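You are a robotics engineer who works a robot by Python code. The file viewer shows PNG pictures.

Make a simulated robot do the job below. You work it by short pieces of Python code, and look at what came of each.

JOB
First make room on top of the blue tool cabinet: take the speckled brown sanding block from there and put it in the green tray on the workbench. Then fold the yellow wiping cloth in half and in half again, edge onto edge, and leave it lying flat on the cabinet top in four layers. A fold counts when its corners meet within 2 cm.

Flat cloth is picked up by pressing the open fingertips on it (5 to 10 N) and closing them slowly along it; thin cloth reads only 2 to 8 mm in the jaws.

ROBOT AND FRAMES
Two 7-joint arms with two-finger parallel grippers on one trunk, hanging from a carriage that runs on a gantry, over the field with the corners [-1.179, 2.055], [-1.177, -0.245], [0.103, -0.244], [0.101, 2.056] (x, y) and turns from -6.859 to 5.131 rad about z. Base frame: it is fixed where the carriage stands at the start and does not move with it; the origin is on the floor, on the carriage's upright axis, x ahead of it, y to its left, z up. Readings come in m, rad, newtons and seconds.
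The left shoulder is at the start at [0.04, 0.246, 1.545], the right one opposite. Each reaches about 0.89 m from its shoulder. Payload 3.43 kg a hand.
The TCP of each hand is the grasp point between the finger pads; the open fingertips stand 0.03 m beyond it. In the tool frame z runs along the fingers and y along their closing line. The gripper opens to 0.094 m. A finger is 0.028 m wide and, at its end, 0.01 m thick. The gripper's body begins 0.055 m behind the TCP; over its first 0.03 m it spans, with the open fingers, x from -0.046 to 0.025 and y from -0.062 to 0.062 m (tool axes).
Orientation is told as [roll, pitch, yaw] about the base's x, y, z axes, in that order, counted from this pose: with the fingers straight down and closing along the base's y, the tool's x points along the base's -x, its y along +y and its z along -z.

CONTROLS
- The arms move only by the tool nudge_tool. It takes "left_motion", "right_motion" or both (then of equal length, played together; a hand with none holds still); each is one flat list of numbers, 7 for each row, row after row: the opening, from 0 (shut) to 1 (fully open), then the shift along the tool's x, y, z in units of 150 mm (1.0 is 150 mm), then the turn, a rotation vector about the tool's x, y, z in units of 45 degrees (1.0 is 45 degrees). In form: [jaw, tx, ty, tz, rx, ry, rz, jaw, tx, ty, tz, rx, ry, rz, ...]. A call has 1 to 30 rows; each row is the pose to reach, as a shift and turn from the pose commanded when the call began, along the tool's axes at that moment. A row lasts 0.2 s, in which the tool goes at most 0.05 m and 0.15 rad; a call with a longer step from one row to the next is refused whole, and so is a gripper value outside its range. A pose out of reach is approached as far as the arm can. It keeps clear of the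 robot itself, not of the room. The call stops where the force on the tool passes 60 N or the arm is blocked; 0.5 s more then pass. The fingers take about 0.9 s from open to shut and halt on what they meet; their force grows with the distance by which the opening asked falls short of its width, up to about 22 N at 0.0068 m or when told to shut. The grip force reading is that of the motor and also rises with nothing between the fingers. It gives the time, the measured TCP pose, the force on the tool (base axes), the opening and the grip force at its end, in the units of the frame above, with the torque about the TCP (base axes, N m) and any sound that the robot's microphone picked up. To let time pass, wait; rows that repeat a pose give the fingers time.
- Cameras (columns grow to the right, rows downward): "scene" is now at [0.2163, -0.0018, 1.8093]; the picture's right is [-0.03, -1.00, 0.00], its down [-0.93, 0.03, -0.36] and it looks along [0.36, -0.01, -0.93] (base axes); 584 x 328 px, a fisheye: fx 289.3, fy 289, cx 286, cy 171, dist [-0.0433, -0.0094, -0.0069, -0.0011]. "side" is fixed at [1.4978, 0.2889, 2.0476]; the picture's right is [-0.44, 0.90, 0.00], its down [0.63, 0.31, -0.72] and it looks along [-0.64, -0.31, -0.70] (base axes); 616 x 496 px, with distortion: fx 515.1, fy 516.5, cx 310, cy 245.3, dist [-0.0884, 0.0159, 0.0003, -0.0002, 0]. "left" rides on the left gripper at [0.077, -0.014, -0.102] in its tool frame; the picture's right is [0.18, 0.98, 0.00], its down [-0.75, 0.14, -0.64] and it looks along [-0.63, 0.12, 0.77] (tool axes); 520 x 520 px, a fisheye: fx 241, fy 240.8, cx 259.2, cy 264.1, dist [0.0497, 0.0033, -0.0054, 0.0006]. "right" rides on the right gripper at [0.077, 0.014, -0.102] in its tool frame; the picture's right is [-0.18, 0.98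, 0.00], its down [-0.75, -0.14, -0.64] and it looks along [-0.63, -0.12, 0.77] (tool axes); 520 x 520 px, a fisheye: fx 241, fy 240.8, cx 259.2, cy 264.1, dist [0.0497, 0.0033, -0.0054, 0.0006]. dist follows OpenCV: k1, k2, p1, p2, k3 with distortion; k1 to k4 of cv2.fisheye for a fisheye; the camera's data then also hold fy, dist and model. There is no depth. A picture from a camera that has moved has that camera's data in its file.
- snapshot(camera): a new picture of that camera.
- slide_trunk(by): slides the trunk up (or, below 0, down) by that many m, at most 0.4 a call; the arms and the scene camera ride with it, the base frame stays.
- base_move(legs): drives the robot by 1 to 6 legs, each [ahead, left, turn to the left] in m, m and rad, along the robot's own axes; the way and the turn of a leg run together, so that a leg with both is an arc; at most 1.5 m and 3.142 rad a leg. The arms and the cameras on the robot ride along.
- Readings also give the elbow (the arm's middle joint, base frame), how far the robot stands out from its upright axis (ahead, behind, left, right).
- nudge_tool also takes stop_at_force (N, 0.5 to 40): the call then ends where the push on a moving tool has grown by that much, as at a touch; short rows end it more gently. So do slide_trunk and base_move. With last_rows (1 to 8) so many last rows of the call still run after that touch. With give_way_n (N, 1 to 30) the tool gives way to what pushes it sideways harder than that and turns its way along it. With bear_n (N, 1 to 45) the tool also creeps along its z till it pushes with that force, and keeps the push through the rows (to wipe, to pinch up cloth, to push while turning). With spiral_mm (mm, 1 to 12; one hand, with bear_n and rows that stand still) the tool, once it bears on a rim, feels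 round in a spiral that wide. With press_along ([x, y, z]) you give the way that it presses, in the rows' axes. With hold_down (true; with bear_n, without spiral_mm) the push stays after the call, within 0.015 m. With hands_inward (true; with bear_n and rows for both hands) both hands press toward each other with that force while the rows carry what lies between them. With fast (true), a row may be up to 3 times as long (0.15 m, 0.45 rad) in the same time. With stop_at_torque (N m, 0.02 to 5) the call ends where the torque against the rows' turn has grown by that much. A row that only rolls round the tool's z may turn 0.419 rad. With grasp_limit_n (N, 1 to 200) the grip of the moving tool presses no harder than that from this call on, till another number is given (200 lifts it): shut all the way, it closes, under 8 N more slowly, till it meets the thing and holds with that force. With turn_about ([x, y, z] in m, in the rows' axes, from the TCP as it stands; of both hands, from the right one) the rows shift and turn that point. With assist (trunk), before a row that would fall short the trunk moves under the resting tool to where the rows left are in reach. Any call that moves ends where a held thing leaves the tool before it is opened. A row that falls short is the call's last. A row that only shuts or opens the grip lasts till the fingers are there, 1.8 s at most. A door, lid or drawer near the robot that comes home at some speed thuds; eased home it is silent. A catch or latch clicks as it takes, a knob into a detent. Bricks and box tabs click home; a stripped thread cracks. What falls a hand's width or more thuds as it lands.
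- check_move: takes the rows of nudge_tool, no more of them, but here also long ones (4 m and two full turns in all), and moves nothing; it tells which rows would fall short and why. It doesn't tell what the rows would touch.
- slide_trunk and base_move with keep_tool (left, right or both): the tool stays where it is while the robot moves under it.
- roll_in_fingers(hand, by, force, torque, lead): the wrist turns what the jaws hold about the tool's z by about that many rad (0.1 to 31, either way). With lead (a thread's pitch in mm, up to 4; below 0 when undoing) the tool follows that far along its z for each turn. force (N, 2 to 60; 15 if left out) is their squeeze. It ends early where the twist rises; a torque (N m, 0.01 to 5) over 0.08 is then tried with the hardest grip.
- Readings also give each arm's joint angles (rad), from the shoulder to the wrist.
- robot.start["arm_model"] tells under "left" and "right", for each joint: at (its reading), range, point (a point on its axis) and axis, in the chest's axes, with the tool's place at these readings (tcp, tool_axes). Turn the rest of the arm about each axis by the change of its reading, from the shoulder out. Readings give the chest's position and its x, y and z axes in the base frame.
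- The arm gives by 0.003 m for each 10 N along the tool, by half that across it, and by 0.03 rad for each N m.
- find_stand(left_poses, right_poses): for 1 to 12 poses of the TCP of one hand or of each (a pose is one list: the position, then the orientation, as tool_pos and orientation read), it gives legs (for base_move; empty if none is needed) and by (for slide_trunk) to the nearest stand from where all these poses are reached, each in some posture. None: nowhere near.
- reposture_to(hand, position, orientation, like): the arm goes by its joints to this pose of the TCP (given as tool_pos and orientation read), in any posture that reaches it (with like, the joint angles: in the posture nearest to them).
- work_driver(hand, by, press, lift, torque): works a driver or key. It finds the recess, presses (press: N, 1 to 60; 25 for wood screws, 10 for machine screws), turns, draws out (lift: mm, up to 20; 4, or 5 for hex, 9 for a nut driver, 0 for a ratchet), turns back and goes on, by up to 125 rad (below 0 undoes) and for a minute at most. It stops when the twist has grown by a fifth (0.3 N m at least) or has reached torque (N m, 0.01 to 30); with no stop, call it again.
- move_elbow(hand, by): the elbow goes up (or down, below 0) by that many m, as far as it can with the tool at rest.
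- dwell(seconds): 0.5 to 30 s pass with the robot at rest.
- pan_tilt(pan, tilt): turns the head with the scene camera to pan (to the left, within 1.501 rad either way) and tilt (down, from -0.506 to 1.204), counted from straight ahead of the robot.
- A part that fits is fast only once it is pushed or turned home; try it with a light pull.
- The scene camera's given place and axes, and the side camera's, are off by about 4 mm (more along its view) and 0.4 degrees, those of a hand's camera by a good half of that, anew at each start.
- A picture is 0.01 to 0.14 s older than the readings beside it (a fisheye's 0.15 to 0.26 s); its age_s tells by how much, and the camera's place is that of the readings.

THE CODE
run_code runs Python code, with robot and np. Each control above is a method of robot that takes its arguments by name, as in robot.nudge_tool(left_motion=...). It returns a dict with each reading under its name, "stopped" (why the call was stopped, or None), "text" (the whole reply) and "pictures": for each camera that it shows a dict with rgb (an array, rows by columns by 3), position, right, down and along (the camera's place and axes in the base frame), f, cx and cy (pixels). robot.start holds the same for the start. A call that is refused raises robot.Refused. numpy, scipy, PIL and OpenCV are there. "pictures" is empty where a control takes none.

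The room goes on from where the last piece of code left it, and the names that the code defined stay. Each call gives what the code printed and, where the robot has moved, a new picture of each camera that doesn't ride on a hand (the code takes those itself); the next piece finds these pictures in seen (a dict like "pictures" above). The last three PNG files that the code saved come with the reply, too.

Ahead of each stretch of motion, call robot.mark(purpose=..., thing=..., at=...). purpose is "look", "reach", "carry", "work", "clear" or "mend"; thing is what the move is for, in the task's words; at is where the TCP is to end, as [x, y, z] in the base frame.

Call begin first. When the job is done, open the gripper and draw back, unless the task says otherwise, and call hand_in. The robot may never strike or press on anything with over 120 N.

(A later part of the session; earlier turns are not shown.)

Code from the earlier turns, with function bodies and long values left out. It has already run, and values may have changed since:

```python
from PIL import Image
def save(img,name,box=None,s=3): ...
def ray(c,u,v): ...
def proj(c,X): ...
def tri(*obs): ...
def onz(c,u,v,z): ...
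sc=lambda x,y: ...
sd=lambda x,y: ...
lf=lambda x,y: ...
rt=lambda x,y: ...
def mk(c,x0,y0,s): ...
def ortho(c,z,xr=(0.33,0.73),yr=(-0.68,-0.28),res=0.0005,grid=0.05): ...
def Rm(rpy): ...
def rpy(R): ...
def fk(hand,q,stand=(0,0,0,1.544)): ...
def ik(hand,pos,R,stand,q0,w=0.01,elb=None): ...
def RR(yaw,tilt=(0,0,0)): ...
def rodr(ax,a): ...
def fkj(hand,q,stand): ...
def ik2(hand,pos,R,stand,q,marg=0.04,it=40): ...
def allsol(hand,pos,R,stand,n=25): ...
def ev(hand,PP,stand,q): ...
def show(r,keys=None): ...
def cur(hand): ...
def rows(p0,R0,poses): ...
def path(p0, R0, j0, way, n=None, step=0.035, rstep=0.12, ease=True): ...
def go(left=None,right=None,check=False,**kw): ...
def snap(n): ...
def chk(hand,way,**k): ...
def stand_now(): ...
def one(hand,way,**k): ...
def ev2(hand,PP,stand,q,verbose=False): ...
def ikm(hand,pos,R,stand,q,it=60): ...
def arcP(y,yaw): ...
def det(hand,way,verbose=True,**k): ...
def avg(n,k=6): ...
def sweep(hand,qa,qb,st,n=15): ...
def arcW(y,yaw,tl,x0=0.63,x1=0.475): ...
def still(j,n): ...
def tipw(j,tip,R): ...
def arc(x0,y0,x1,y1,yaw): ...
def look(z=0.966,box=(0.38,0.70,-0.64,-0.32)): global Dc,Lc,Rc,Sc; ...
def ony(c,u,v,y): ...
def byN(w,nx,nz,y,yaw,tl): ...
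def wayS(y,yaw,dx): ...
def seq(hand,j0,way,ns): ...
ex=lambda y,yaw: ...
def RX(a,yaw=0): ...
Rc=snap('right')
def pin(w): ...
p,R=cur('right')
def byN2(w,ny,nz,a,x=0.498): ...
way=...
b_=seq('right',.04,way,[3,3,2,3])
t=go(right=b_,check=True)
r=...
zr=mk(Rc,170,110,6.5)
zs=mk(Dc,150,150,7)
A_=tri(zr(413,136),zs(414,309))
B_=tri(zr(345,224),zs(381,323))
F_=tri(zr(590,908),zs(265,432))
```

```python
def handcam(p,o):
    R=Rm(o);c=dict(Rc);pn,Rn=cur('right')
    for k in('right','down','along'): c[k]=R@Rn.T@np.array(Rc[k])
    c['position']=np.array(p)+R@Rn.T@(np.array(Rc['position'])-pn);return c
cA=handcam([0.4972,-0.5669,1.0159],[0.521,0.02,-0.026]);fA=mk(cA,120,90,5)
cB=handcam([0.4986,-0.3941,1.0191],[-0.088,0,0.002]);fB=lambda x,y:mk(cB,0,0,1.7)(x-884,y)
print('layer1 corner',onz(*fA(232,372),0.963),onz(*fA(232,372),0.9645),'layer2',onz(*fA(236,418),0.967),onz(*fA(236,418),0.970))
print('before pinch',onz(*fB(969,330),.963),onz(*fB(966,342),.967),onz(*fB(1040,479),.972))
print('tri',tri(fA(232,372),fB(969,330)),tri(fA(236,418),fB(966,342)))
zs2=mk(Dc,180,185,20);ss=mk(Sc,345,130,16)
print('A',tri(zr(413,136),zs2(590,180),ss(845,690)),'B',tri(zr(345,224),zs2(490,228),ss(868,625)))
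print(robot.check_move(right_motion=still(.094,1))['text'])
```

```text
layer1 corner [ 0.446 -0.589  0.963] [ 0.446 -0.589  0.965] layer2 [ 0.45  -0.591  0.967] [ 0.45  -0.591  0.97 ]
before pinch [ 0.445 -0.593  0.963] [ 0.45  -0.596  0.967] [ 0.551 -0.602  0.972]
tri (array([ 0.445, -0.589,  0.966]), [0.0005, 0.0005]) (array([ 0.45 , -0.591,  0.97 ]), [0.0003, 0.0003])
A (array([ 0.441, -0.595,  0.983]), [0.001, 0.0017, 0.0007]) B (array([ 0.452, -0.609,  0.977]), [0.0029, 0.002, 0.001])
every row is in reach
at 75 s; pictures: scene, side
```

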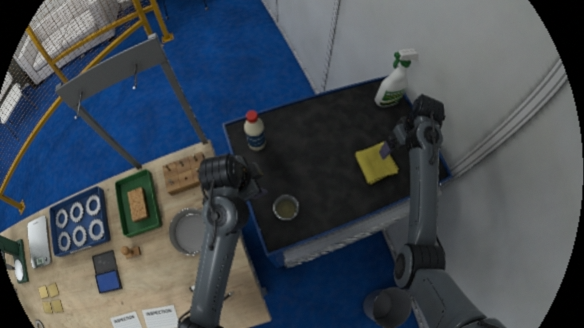

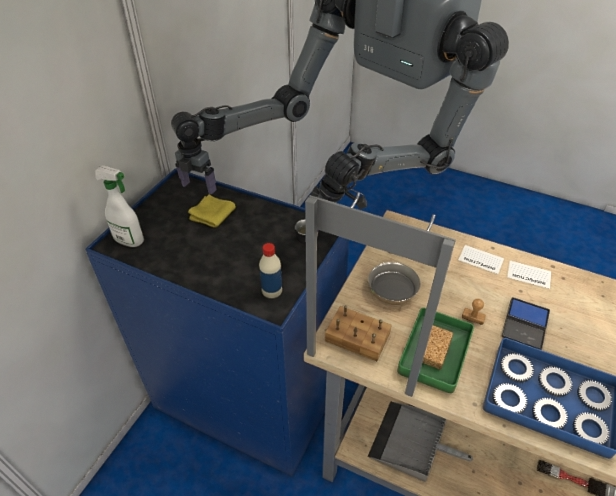

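```python
robot.mark(purpose='mend',thing='yellow wiping cloth, overhanging corner',at=[0.466,-0.604,0.997])
Rq=RX(-.06,0)
way=[tipw(0.03,[0.474,-0.622,1.025],RX(-.02)),tipw(0,[0.466,-0.627,0.995],Rq),tipw(0,[0.466,-0.625,0.9675],Rq)]
b_=seq('right',.094,way,[4,3,3])
t=go(right=b_,check=True);print(t)
if 'every' in t:
    r=go(right=b_);show(r,'left');Rc=snap('right');Rbefore=Rc;save(Rc['rgb'],'a.png',(210,130,440,300),6.5)
    Image.fromarray(np.hstack([ortho(Rc,z,(0.42,0.52),(-0.65,-0.55),0.000125,0.01) for z in (0.965,0.976)])).save('b.png')
```

```text
every row is in reach
stopped None
time_s 77.8
right_tool_pos [0.4661, -0.6242, 0.9963]
right_orientation [-0.052, 0.003, 0.004]
right_force [0.6, 0.6, 0.0]
right_gripper_width 0.0
right_grip_force 16.9
right_joint angles [0.377, 0.112, 0.169, 1.162, 0.127, -1.527, -0.656]
right_elbow [0.1617, -0.4226, 1.2226]
robot x, y, heading [0.073, -0.086, -0.324]
chest position [0.0705, -0.0858, 1.525]
at 78 s; pictures: scene, side, a.png, b.png
```

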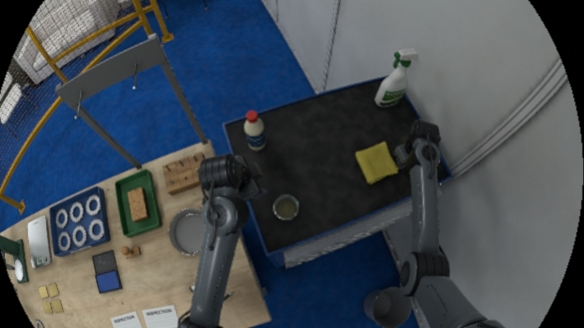

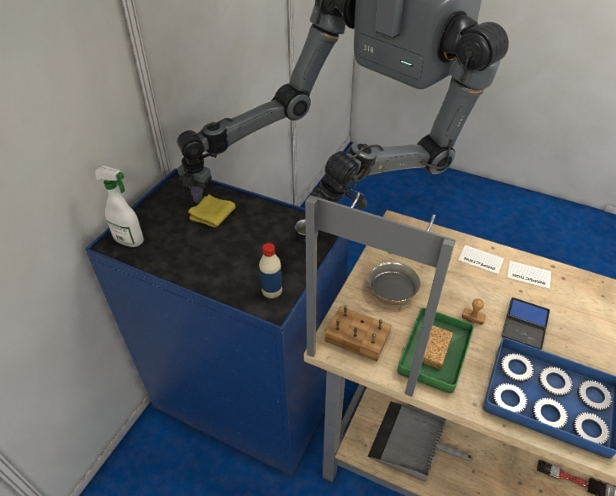

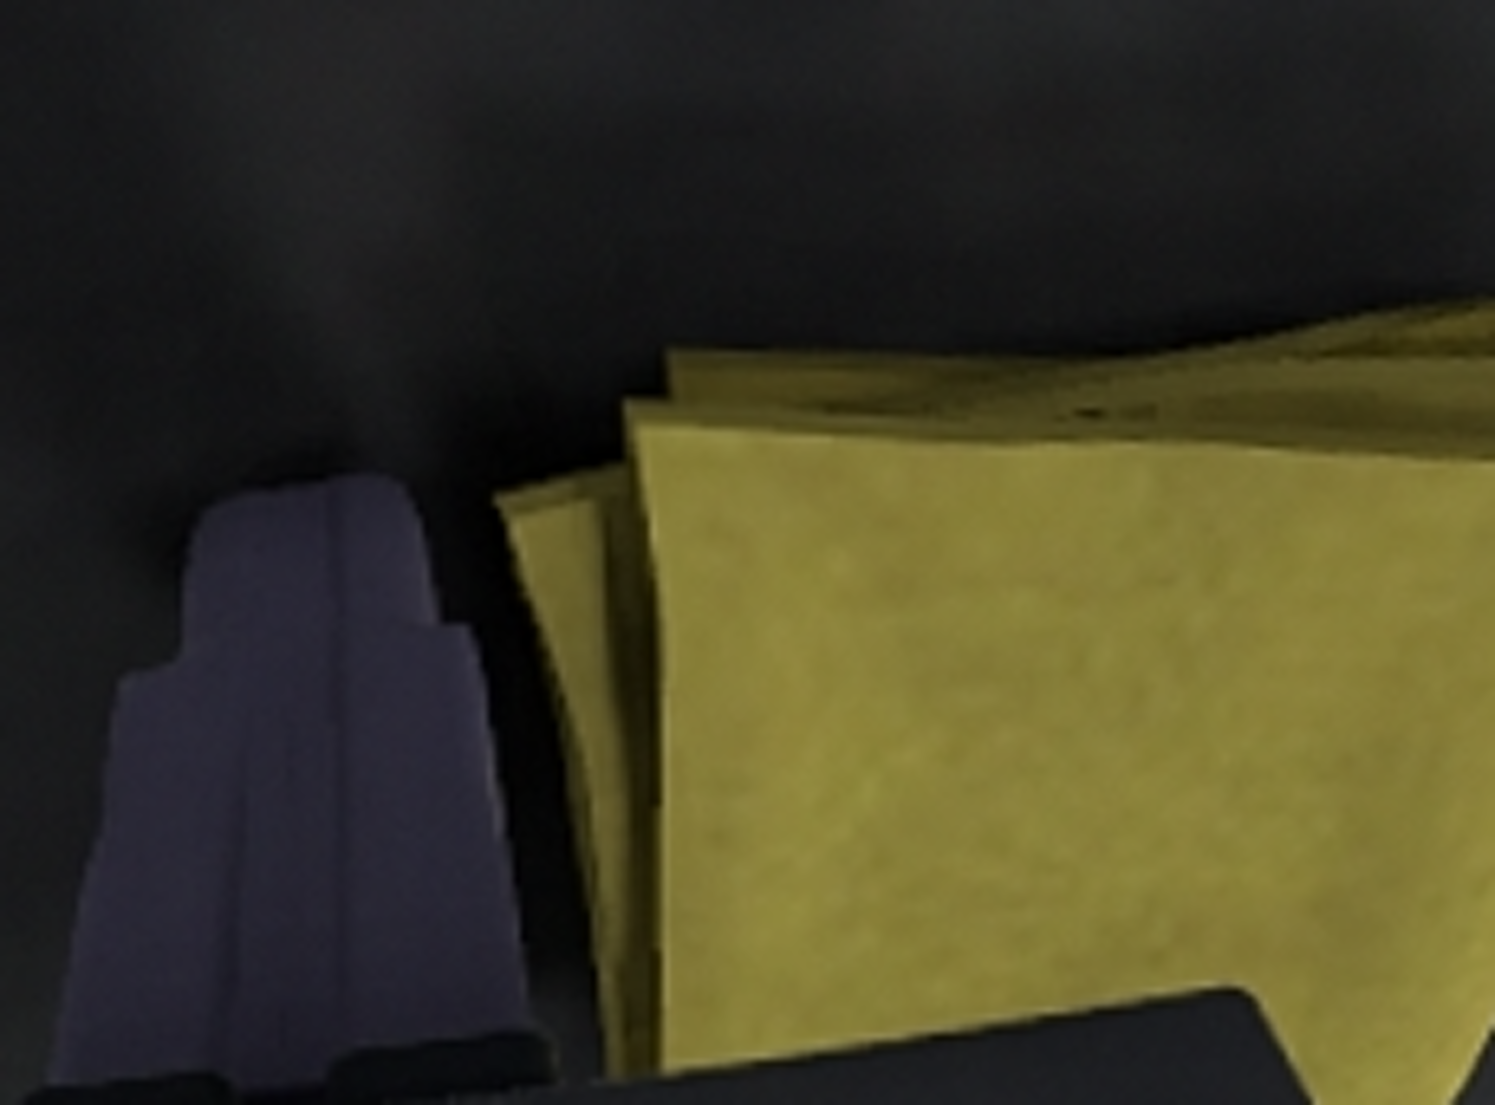

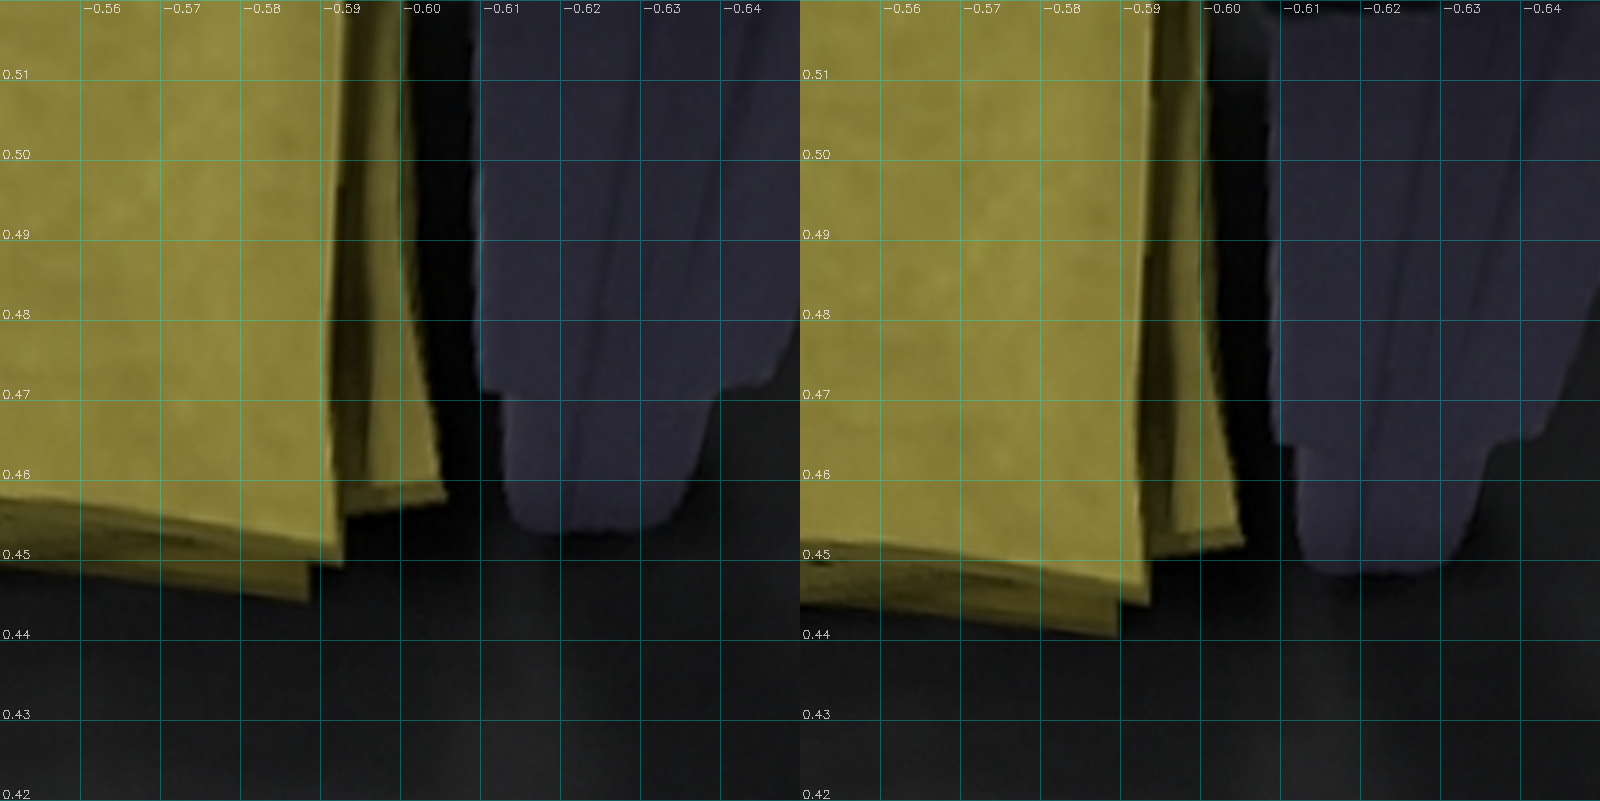

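```python
p,R=cur('right')
b_=[(0,p+np.array([0.001,0.0195,0.0005])*u,R) for u in np.linspace(0,1,7)[1:]]
r=go(right=b_);show(r,'left');look(0.968,(0.36,0.68,-0.68,-0.36));save(Rc['rgb'],'a.png',(210,130,440,300),6.5)
Image.fromarray(np.hstack([ortho(Rc,z,(0.42,0.55),(-0.63,-0.47),0.0002,0.01) for z in (0.965,0.978)])).save('b.png')
```

```text
stopped None
time_s 79.5
right_tool_pos [0.4691, -0.604, 0.9966]
right_orientation [-0.052, 0.003, 0.004]
right_force [-0.5, -0.3, -0.6]
right_gripper_width 0.0
right_grip_force 17.3
right_joint angles [0.349, 0.096, 0.133, 1.21, 0.143, -1.545, -0.632]
right_elbow [0.1563, -0.4133, 1.2183]
robot x, y, heading [0.073, -0.086, -0.324]
chest position [0.0705, -0.0859, 1.525]
at 79 s; pictures: scene, side, c.png, a.png, b.png
```

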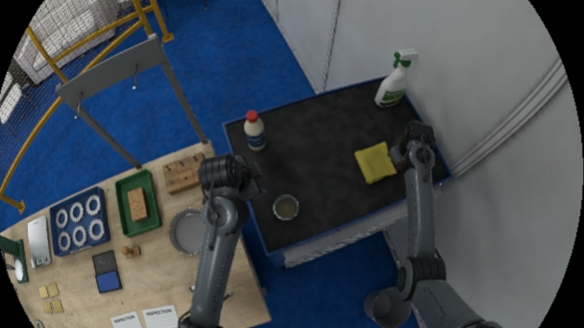

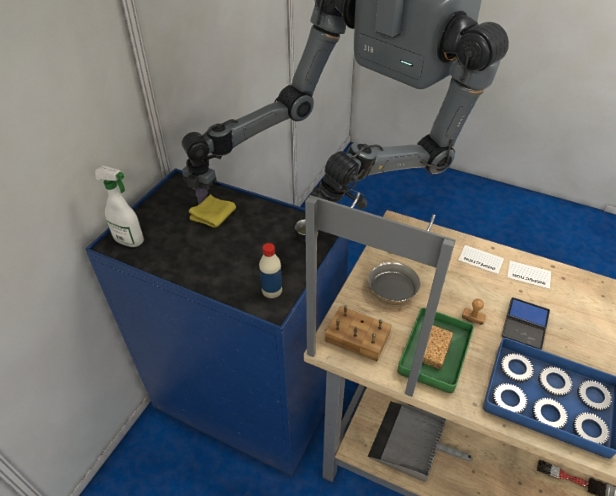

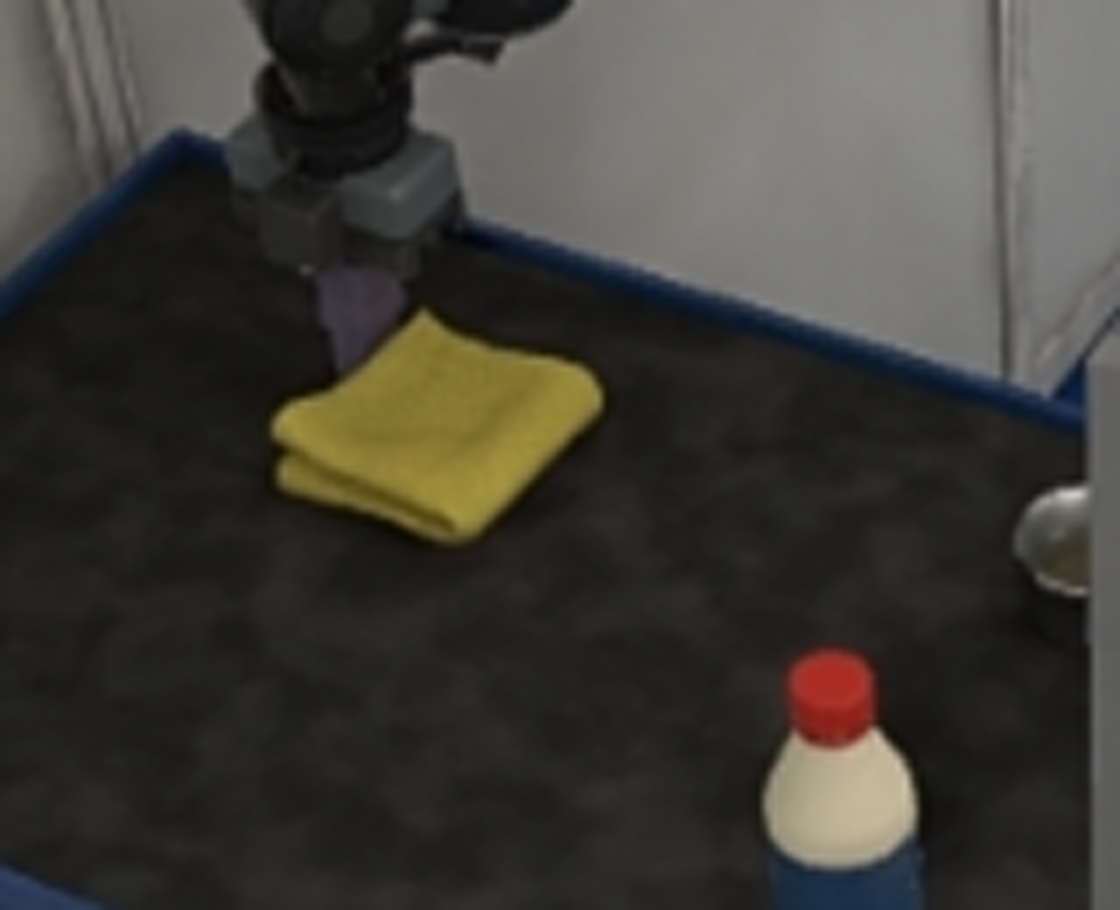

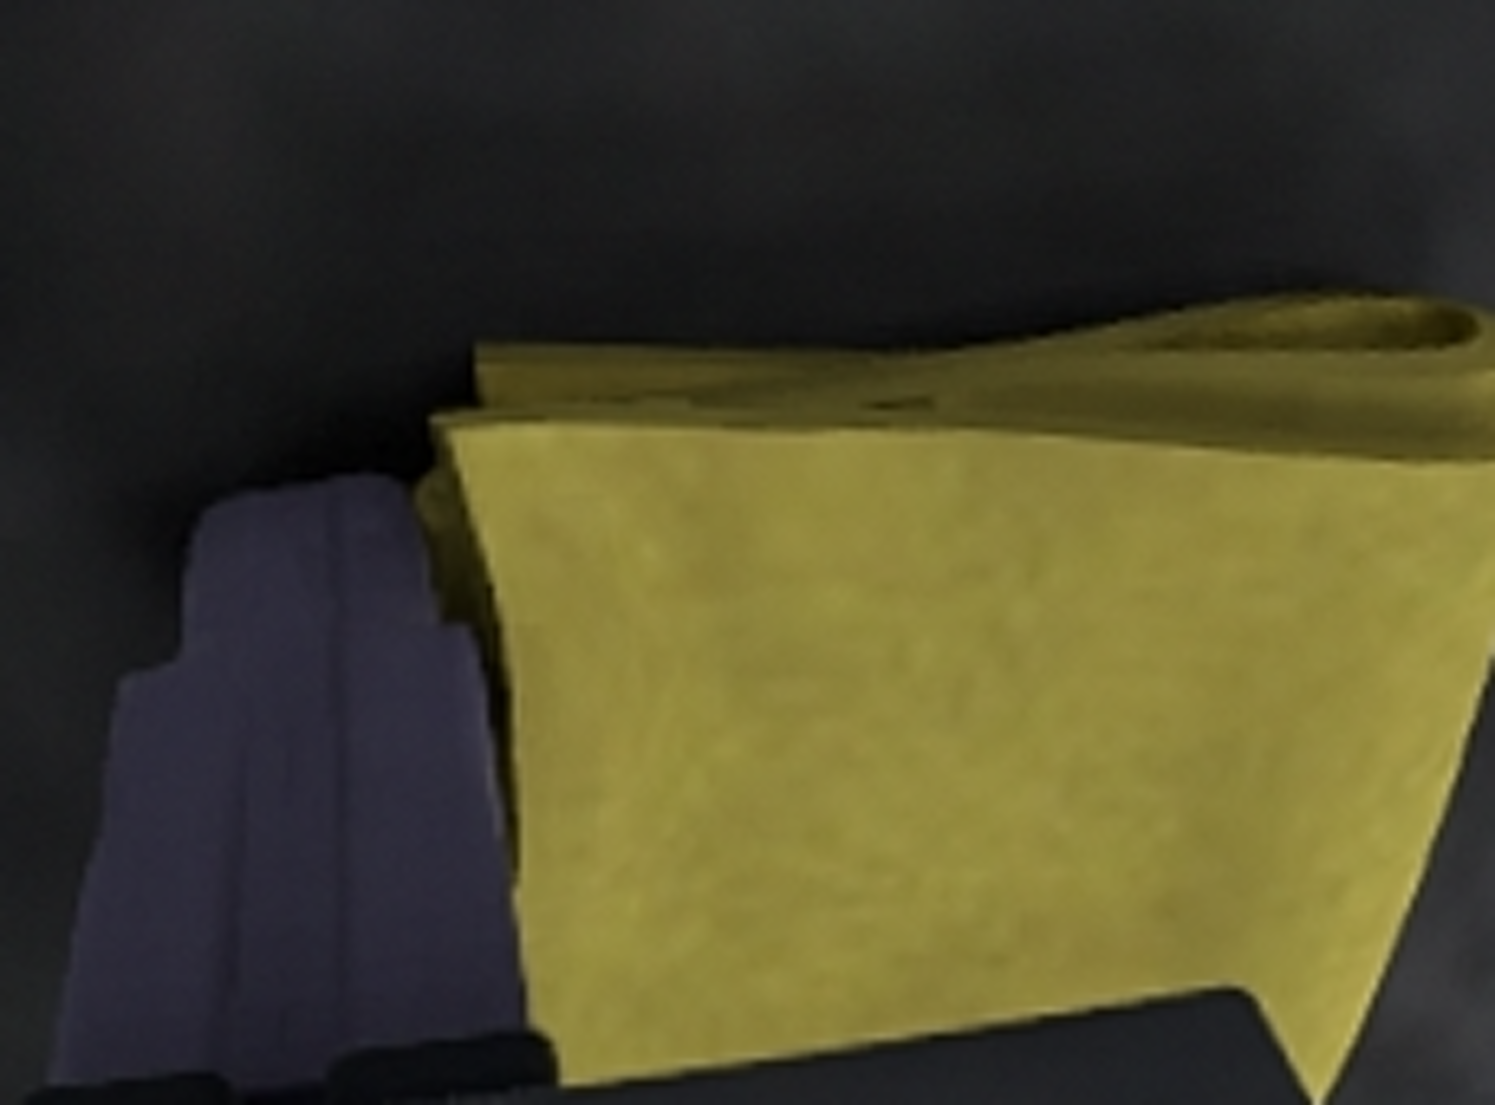

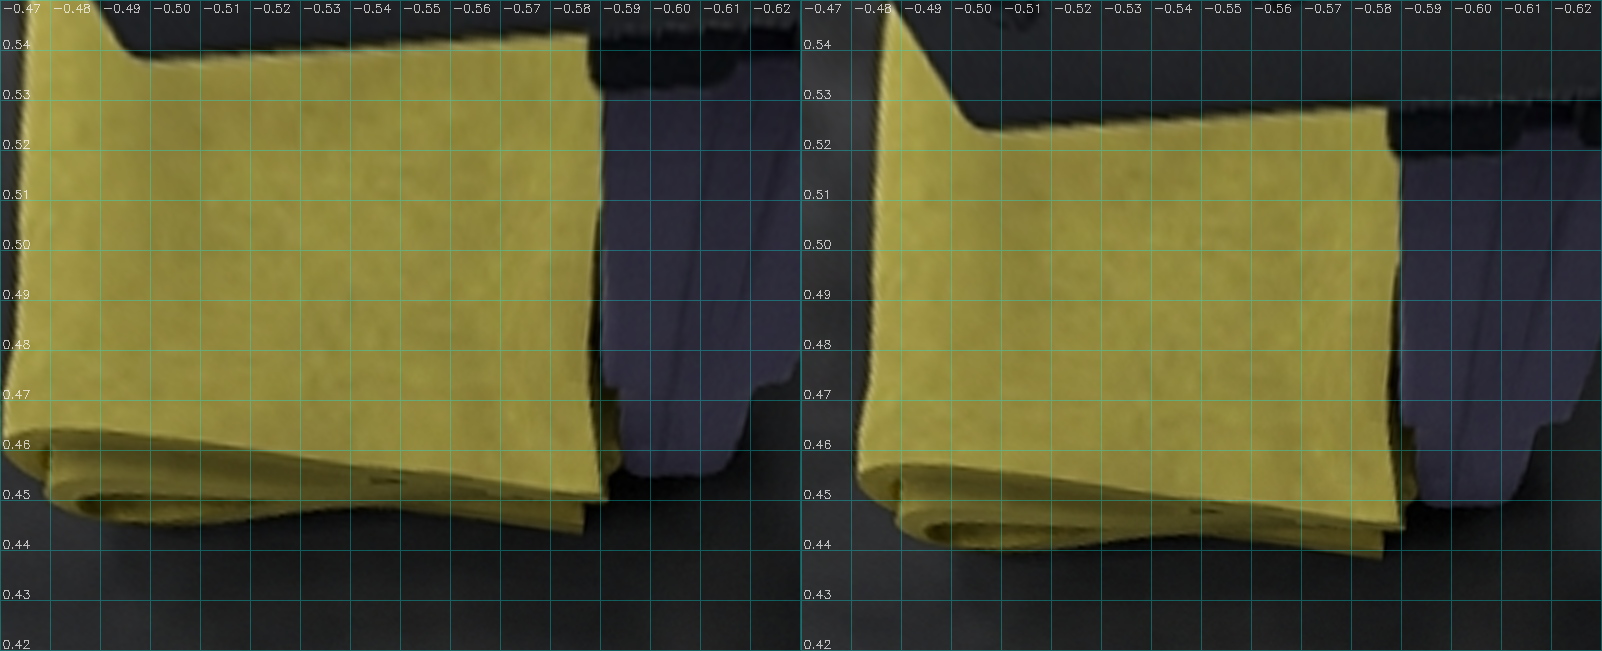

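```python
robot.mark(purpose='clear',thing='yellow wiping cloth',at=[0.468,-0.63,1.01])
p,R=cur('right')
b_=[(0,p+np.array([0,-dy,dz]),R) for dy,dz in ((.005,0),(.014,.001),(.024,.006))]
r=go(right=b_);show(r,'left');look(0.968,(0.36,0.68,-0.68,-0.36));save(Rc['rgb'],'a.png',(210,130,440,300),6.5)
Image.fromarray(np.hstack([ortho(Rc,z,(0.42,0.55),(-0.63,-0.47),0.0002,0.01) for z in (0.965,0.978)])).save('b.png')
save(Dc['rgb'],'c.png',(180,185,245,235),20)
```

```text
stopped None
time_s 80.5
right_tool_pos [0.4691, -0.6258, 1.0038]
right_orientation [-0.052, 0.003, 0.004]
right_force [0.5, 0.0, -1.1]
right_gripper_width 0.0
right_grip_force 17.3
right_joint angles [0.386, 0.117, 0.171, 1.169, 0.122, -1.543, -0.654]
right_elbow [0.1643, -0.4237, 1.227]
robot x, y, heading [0.073, -0.086, -0.324]
chest position [0.0704, -0.0858, 1.525]
at 80 s; pictures: scene, side, a.png, b.png, c.png
```

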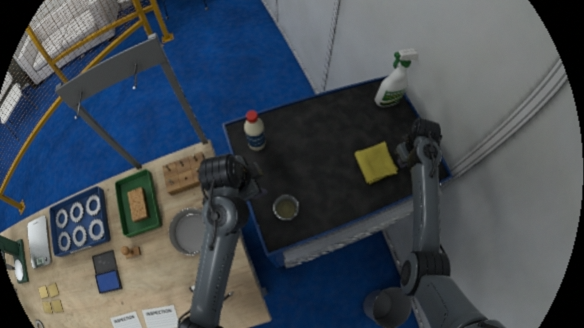

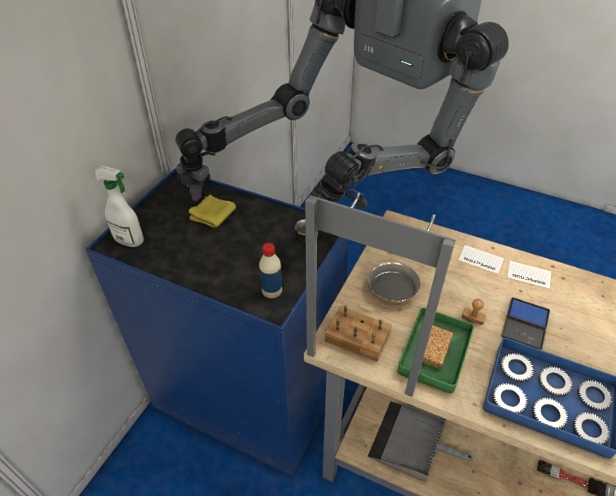

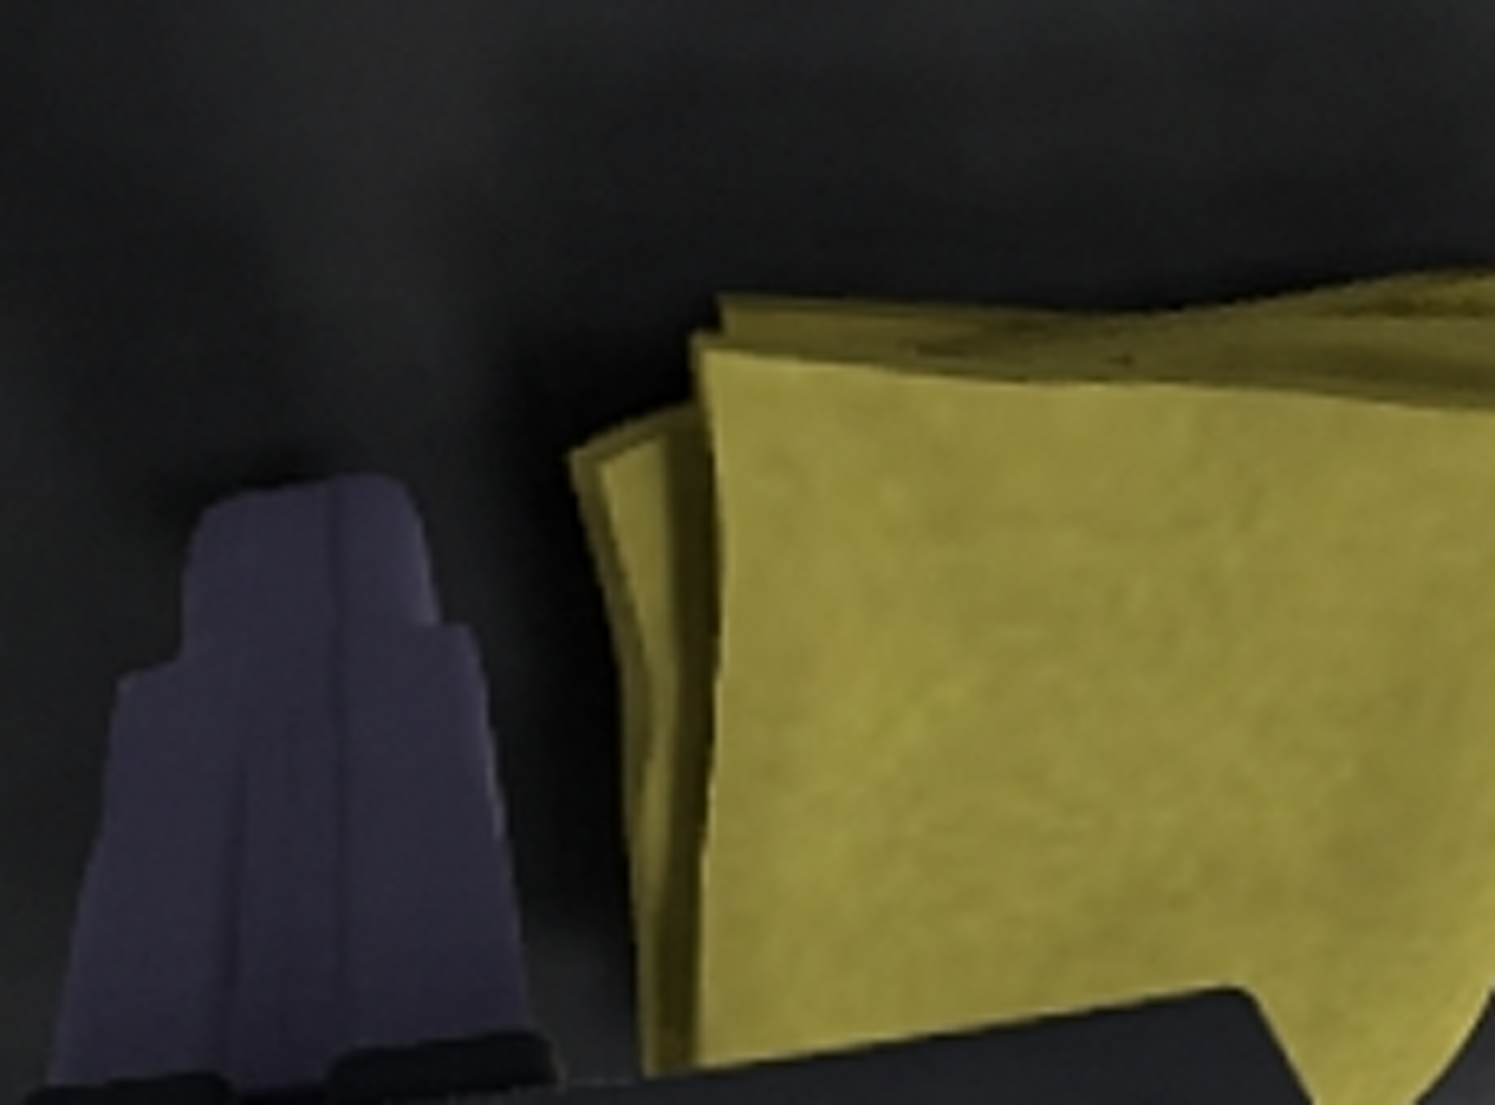

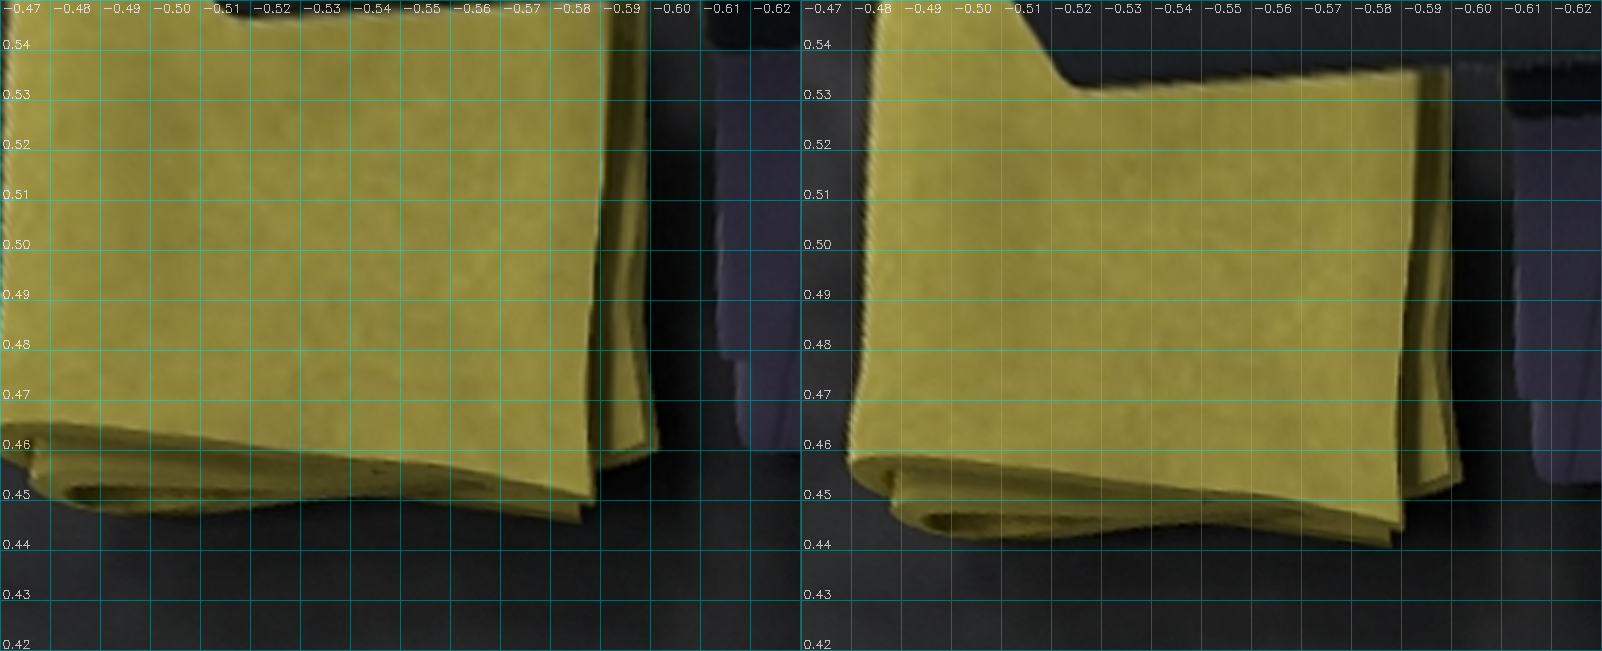

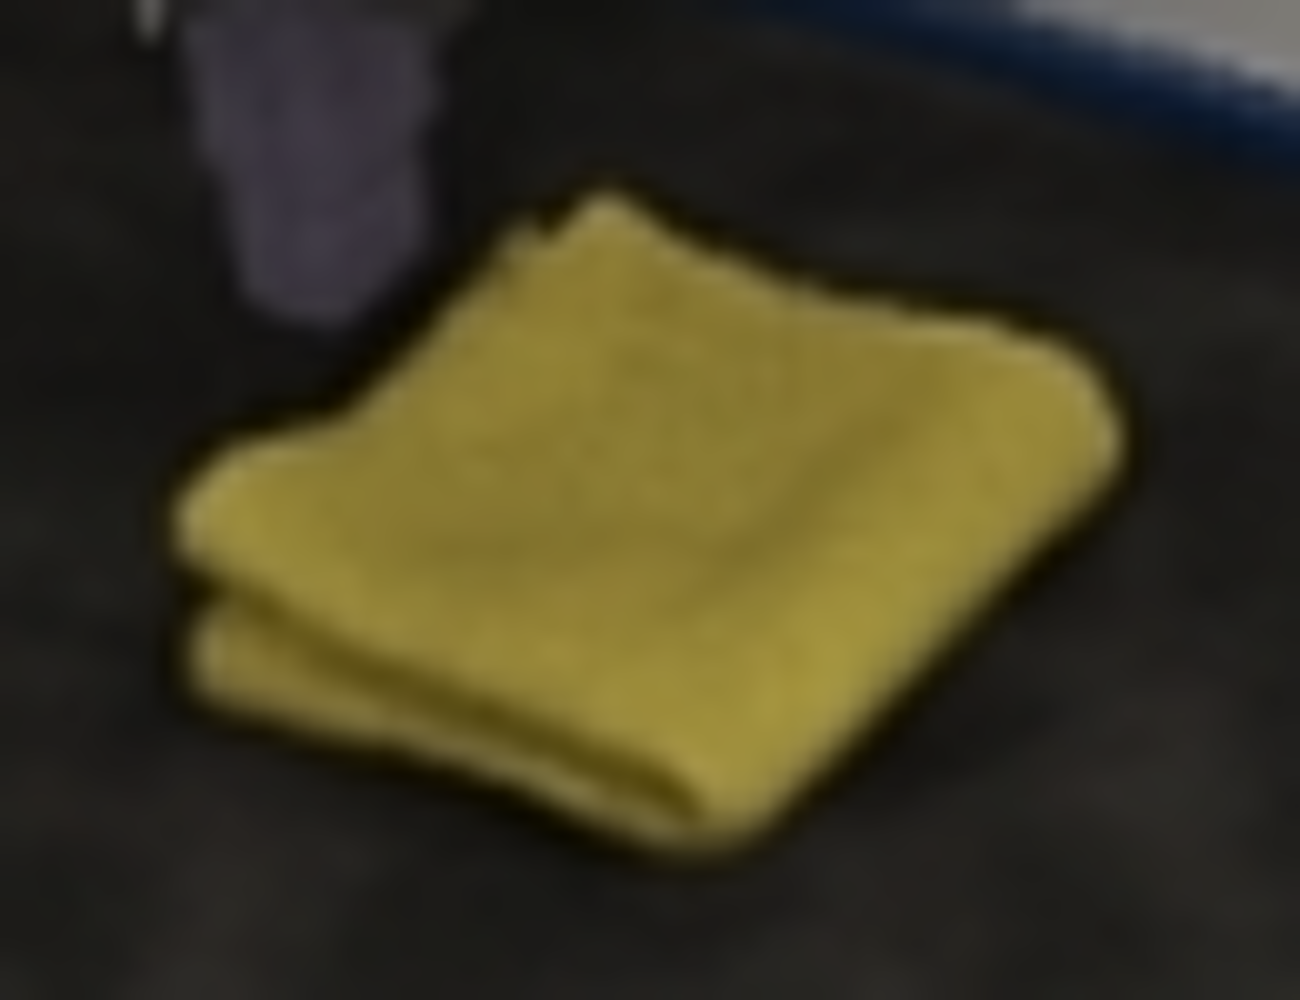

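```python
robot.mark(purpose='mend',thing='yellow wiping cloth, draw the upper layers back',at=[0.466,-0.552,1.002])
Rq=RX(.06,0)
way=[tipw(0.01,[0.468,-0.625,0.998],RX(-.03)),tipw(0.07,[0.467,-0.585,1.008],RX(.03)),tipw(0.093,[0.466,-0.5595,0.996],Rq),tipw(0.093,[0.466,-0.5595,0.9722],Rq)]
b_=seq('right',0,way,[2,3,3,4])
t=go(right=b_,check=True);print(t)
def look2():
    look(0.968,(0.36,0.68,-0.68,-0.36));save(Rc['rgb'],'a.png',(150,130,400,300),6)
    Image.fromarray(np.hstack([ortho(Rc,z,(0.42,0.55),(-0.63,-0.47),0.0002,0.01) for z in (0.965,0.978)])).save('b.png')
    save(Dc['rgb'],'c.png',(180,185,245,235),16)
if 'every' in t:
    r=go(right=b_);show(r,'left');look2()
```

```text
every row is in reach
stopped None
time_s 83.3
right_tool_pos [0.4645, -0.5629, 1.0015]
right_orientation [0.06, 0.001, -0.003]
right_force [0.1, 0.2, 2.2]
right_gripper_width 0.093
right_grip_force 0.1
right_joint angles [0.318, 0.016, 0.197, 1.285, 0.127, -1.628, -0.642]
right_elbow [0.1557, -0.3829, 1.2144]
robot x, y, heading [0.0731, -0.086, -0.324]
chest position [0.0706, -0.0859, 1.5251]
at 83 s; pictures: scene, side, a.png, b.png, c.png
```

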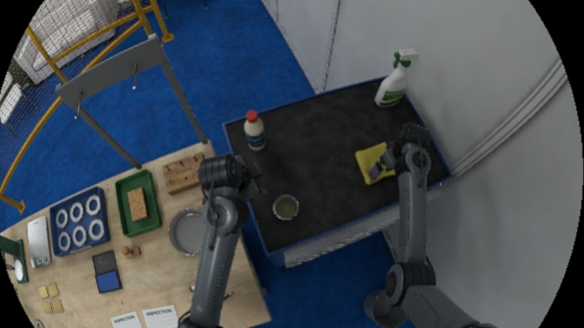

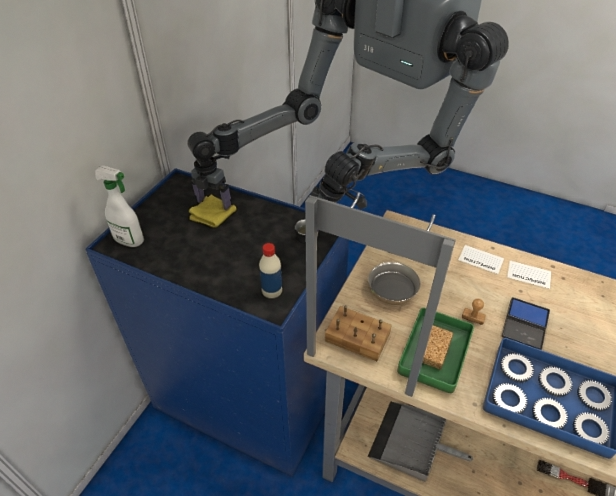

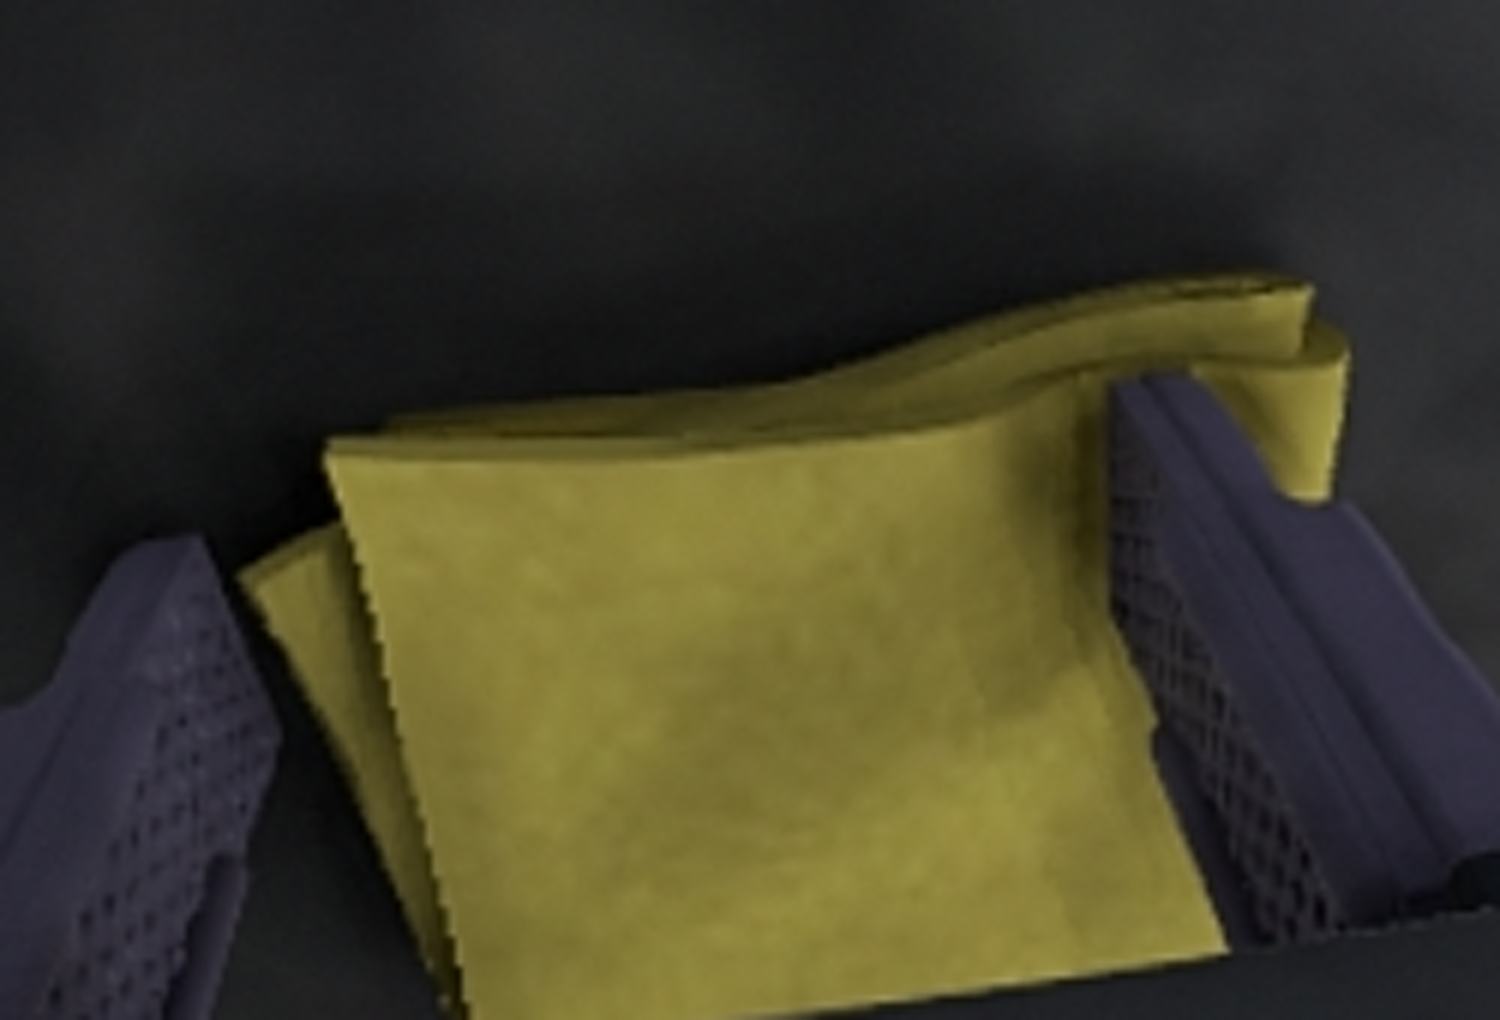

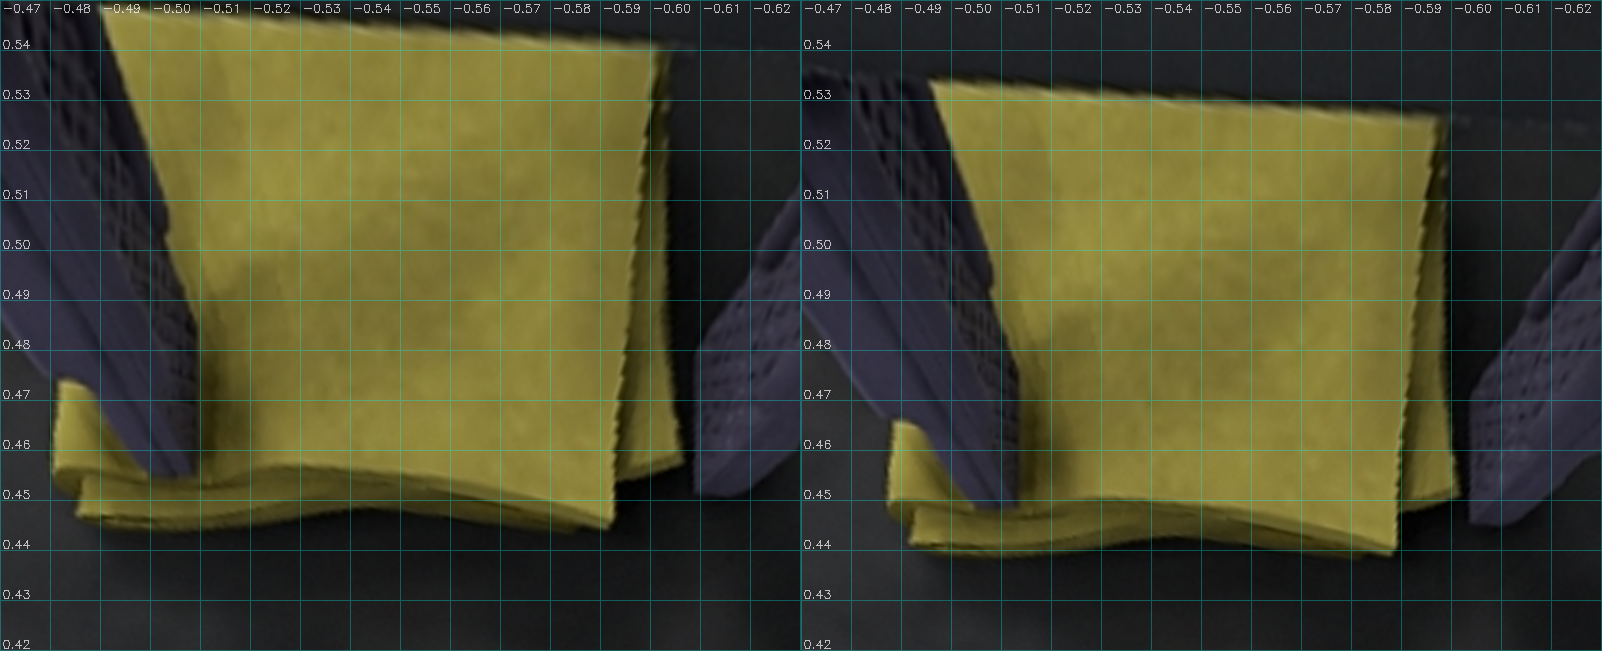

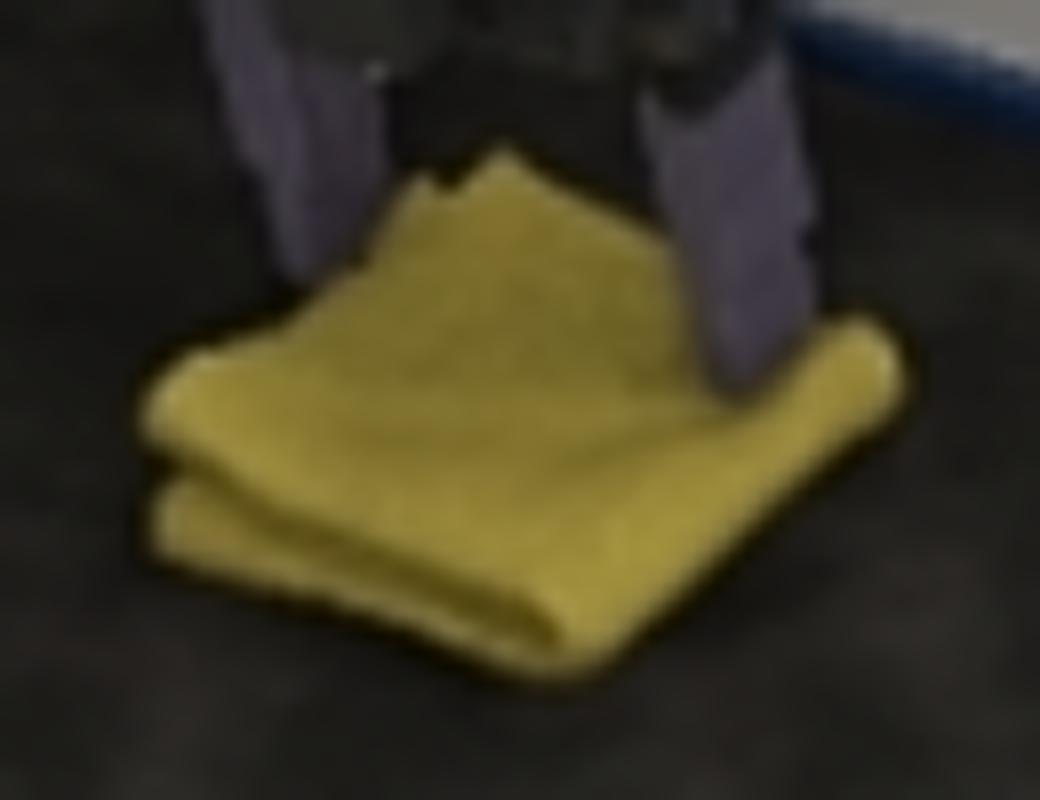

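```python
Rprev=Rc
p,R=cur('right')
b_=[(0.093,p+np.array([0,dy,0.0017]),R) for dy in (0,0.002,0.004,0.006)]
r=go(right=b_);show(r,'left');look2()
```

```text
stopped None
time_s 84.5
right_tool_pos [0.4657, -0.5563, 1.0027]
right_orientation [0.059, -0.001, -0.006]
right_force [-0.1, -0.3, 0.4]
right_gripper_width 0.0929
right_grip_force 0.1
right_joint angles [0.309, 0.012, 0.183, 1.3, 0.133, -1.637, -0.632]
right_elbow [0.1514, -0.3837, 1.2123]
robot x, y, heading [0.073, -0.086, -0.324]
chest position [0.0704, -0.0859, 1.525]
at 84 s; pictures: scene, side, a.png, b.png, c.png
```

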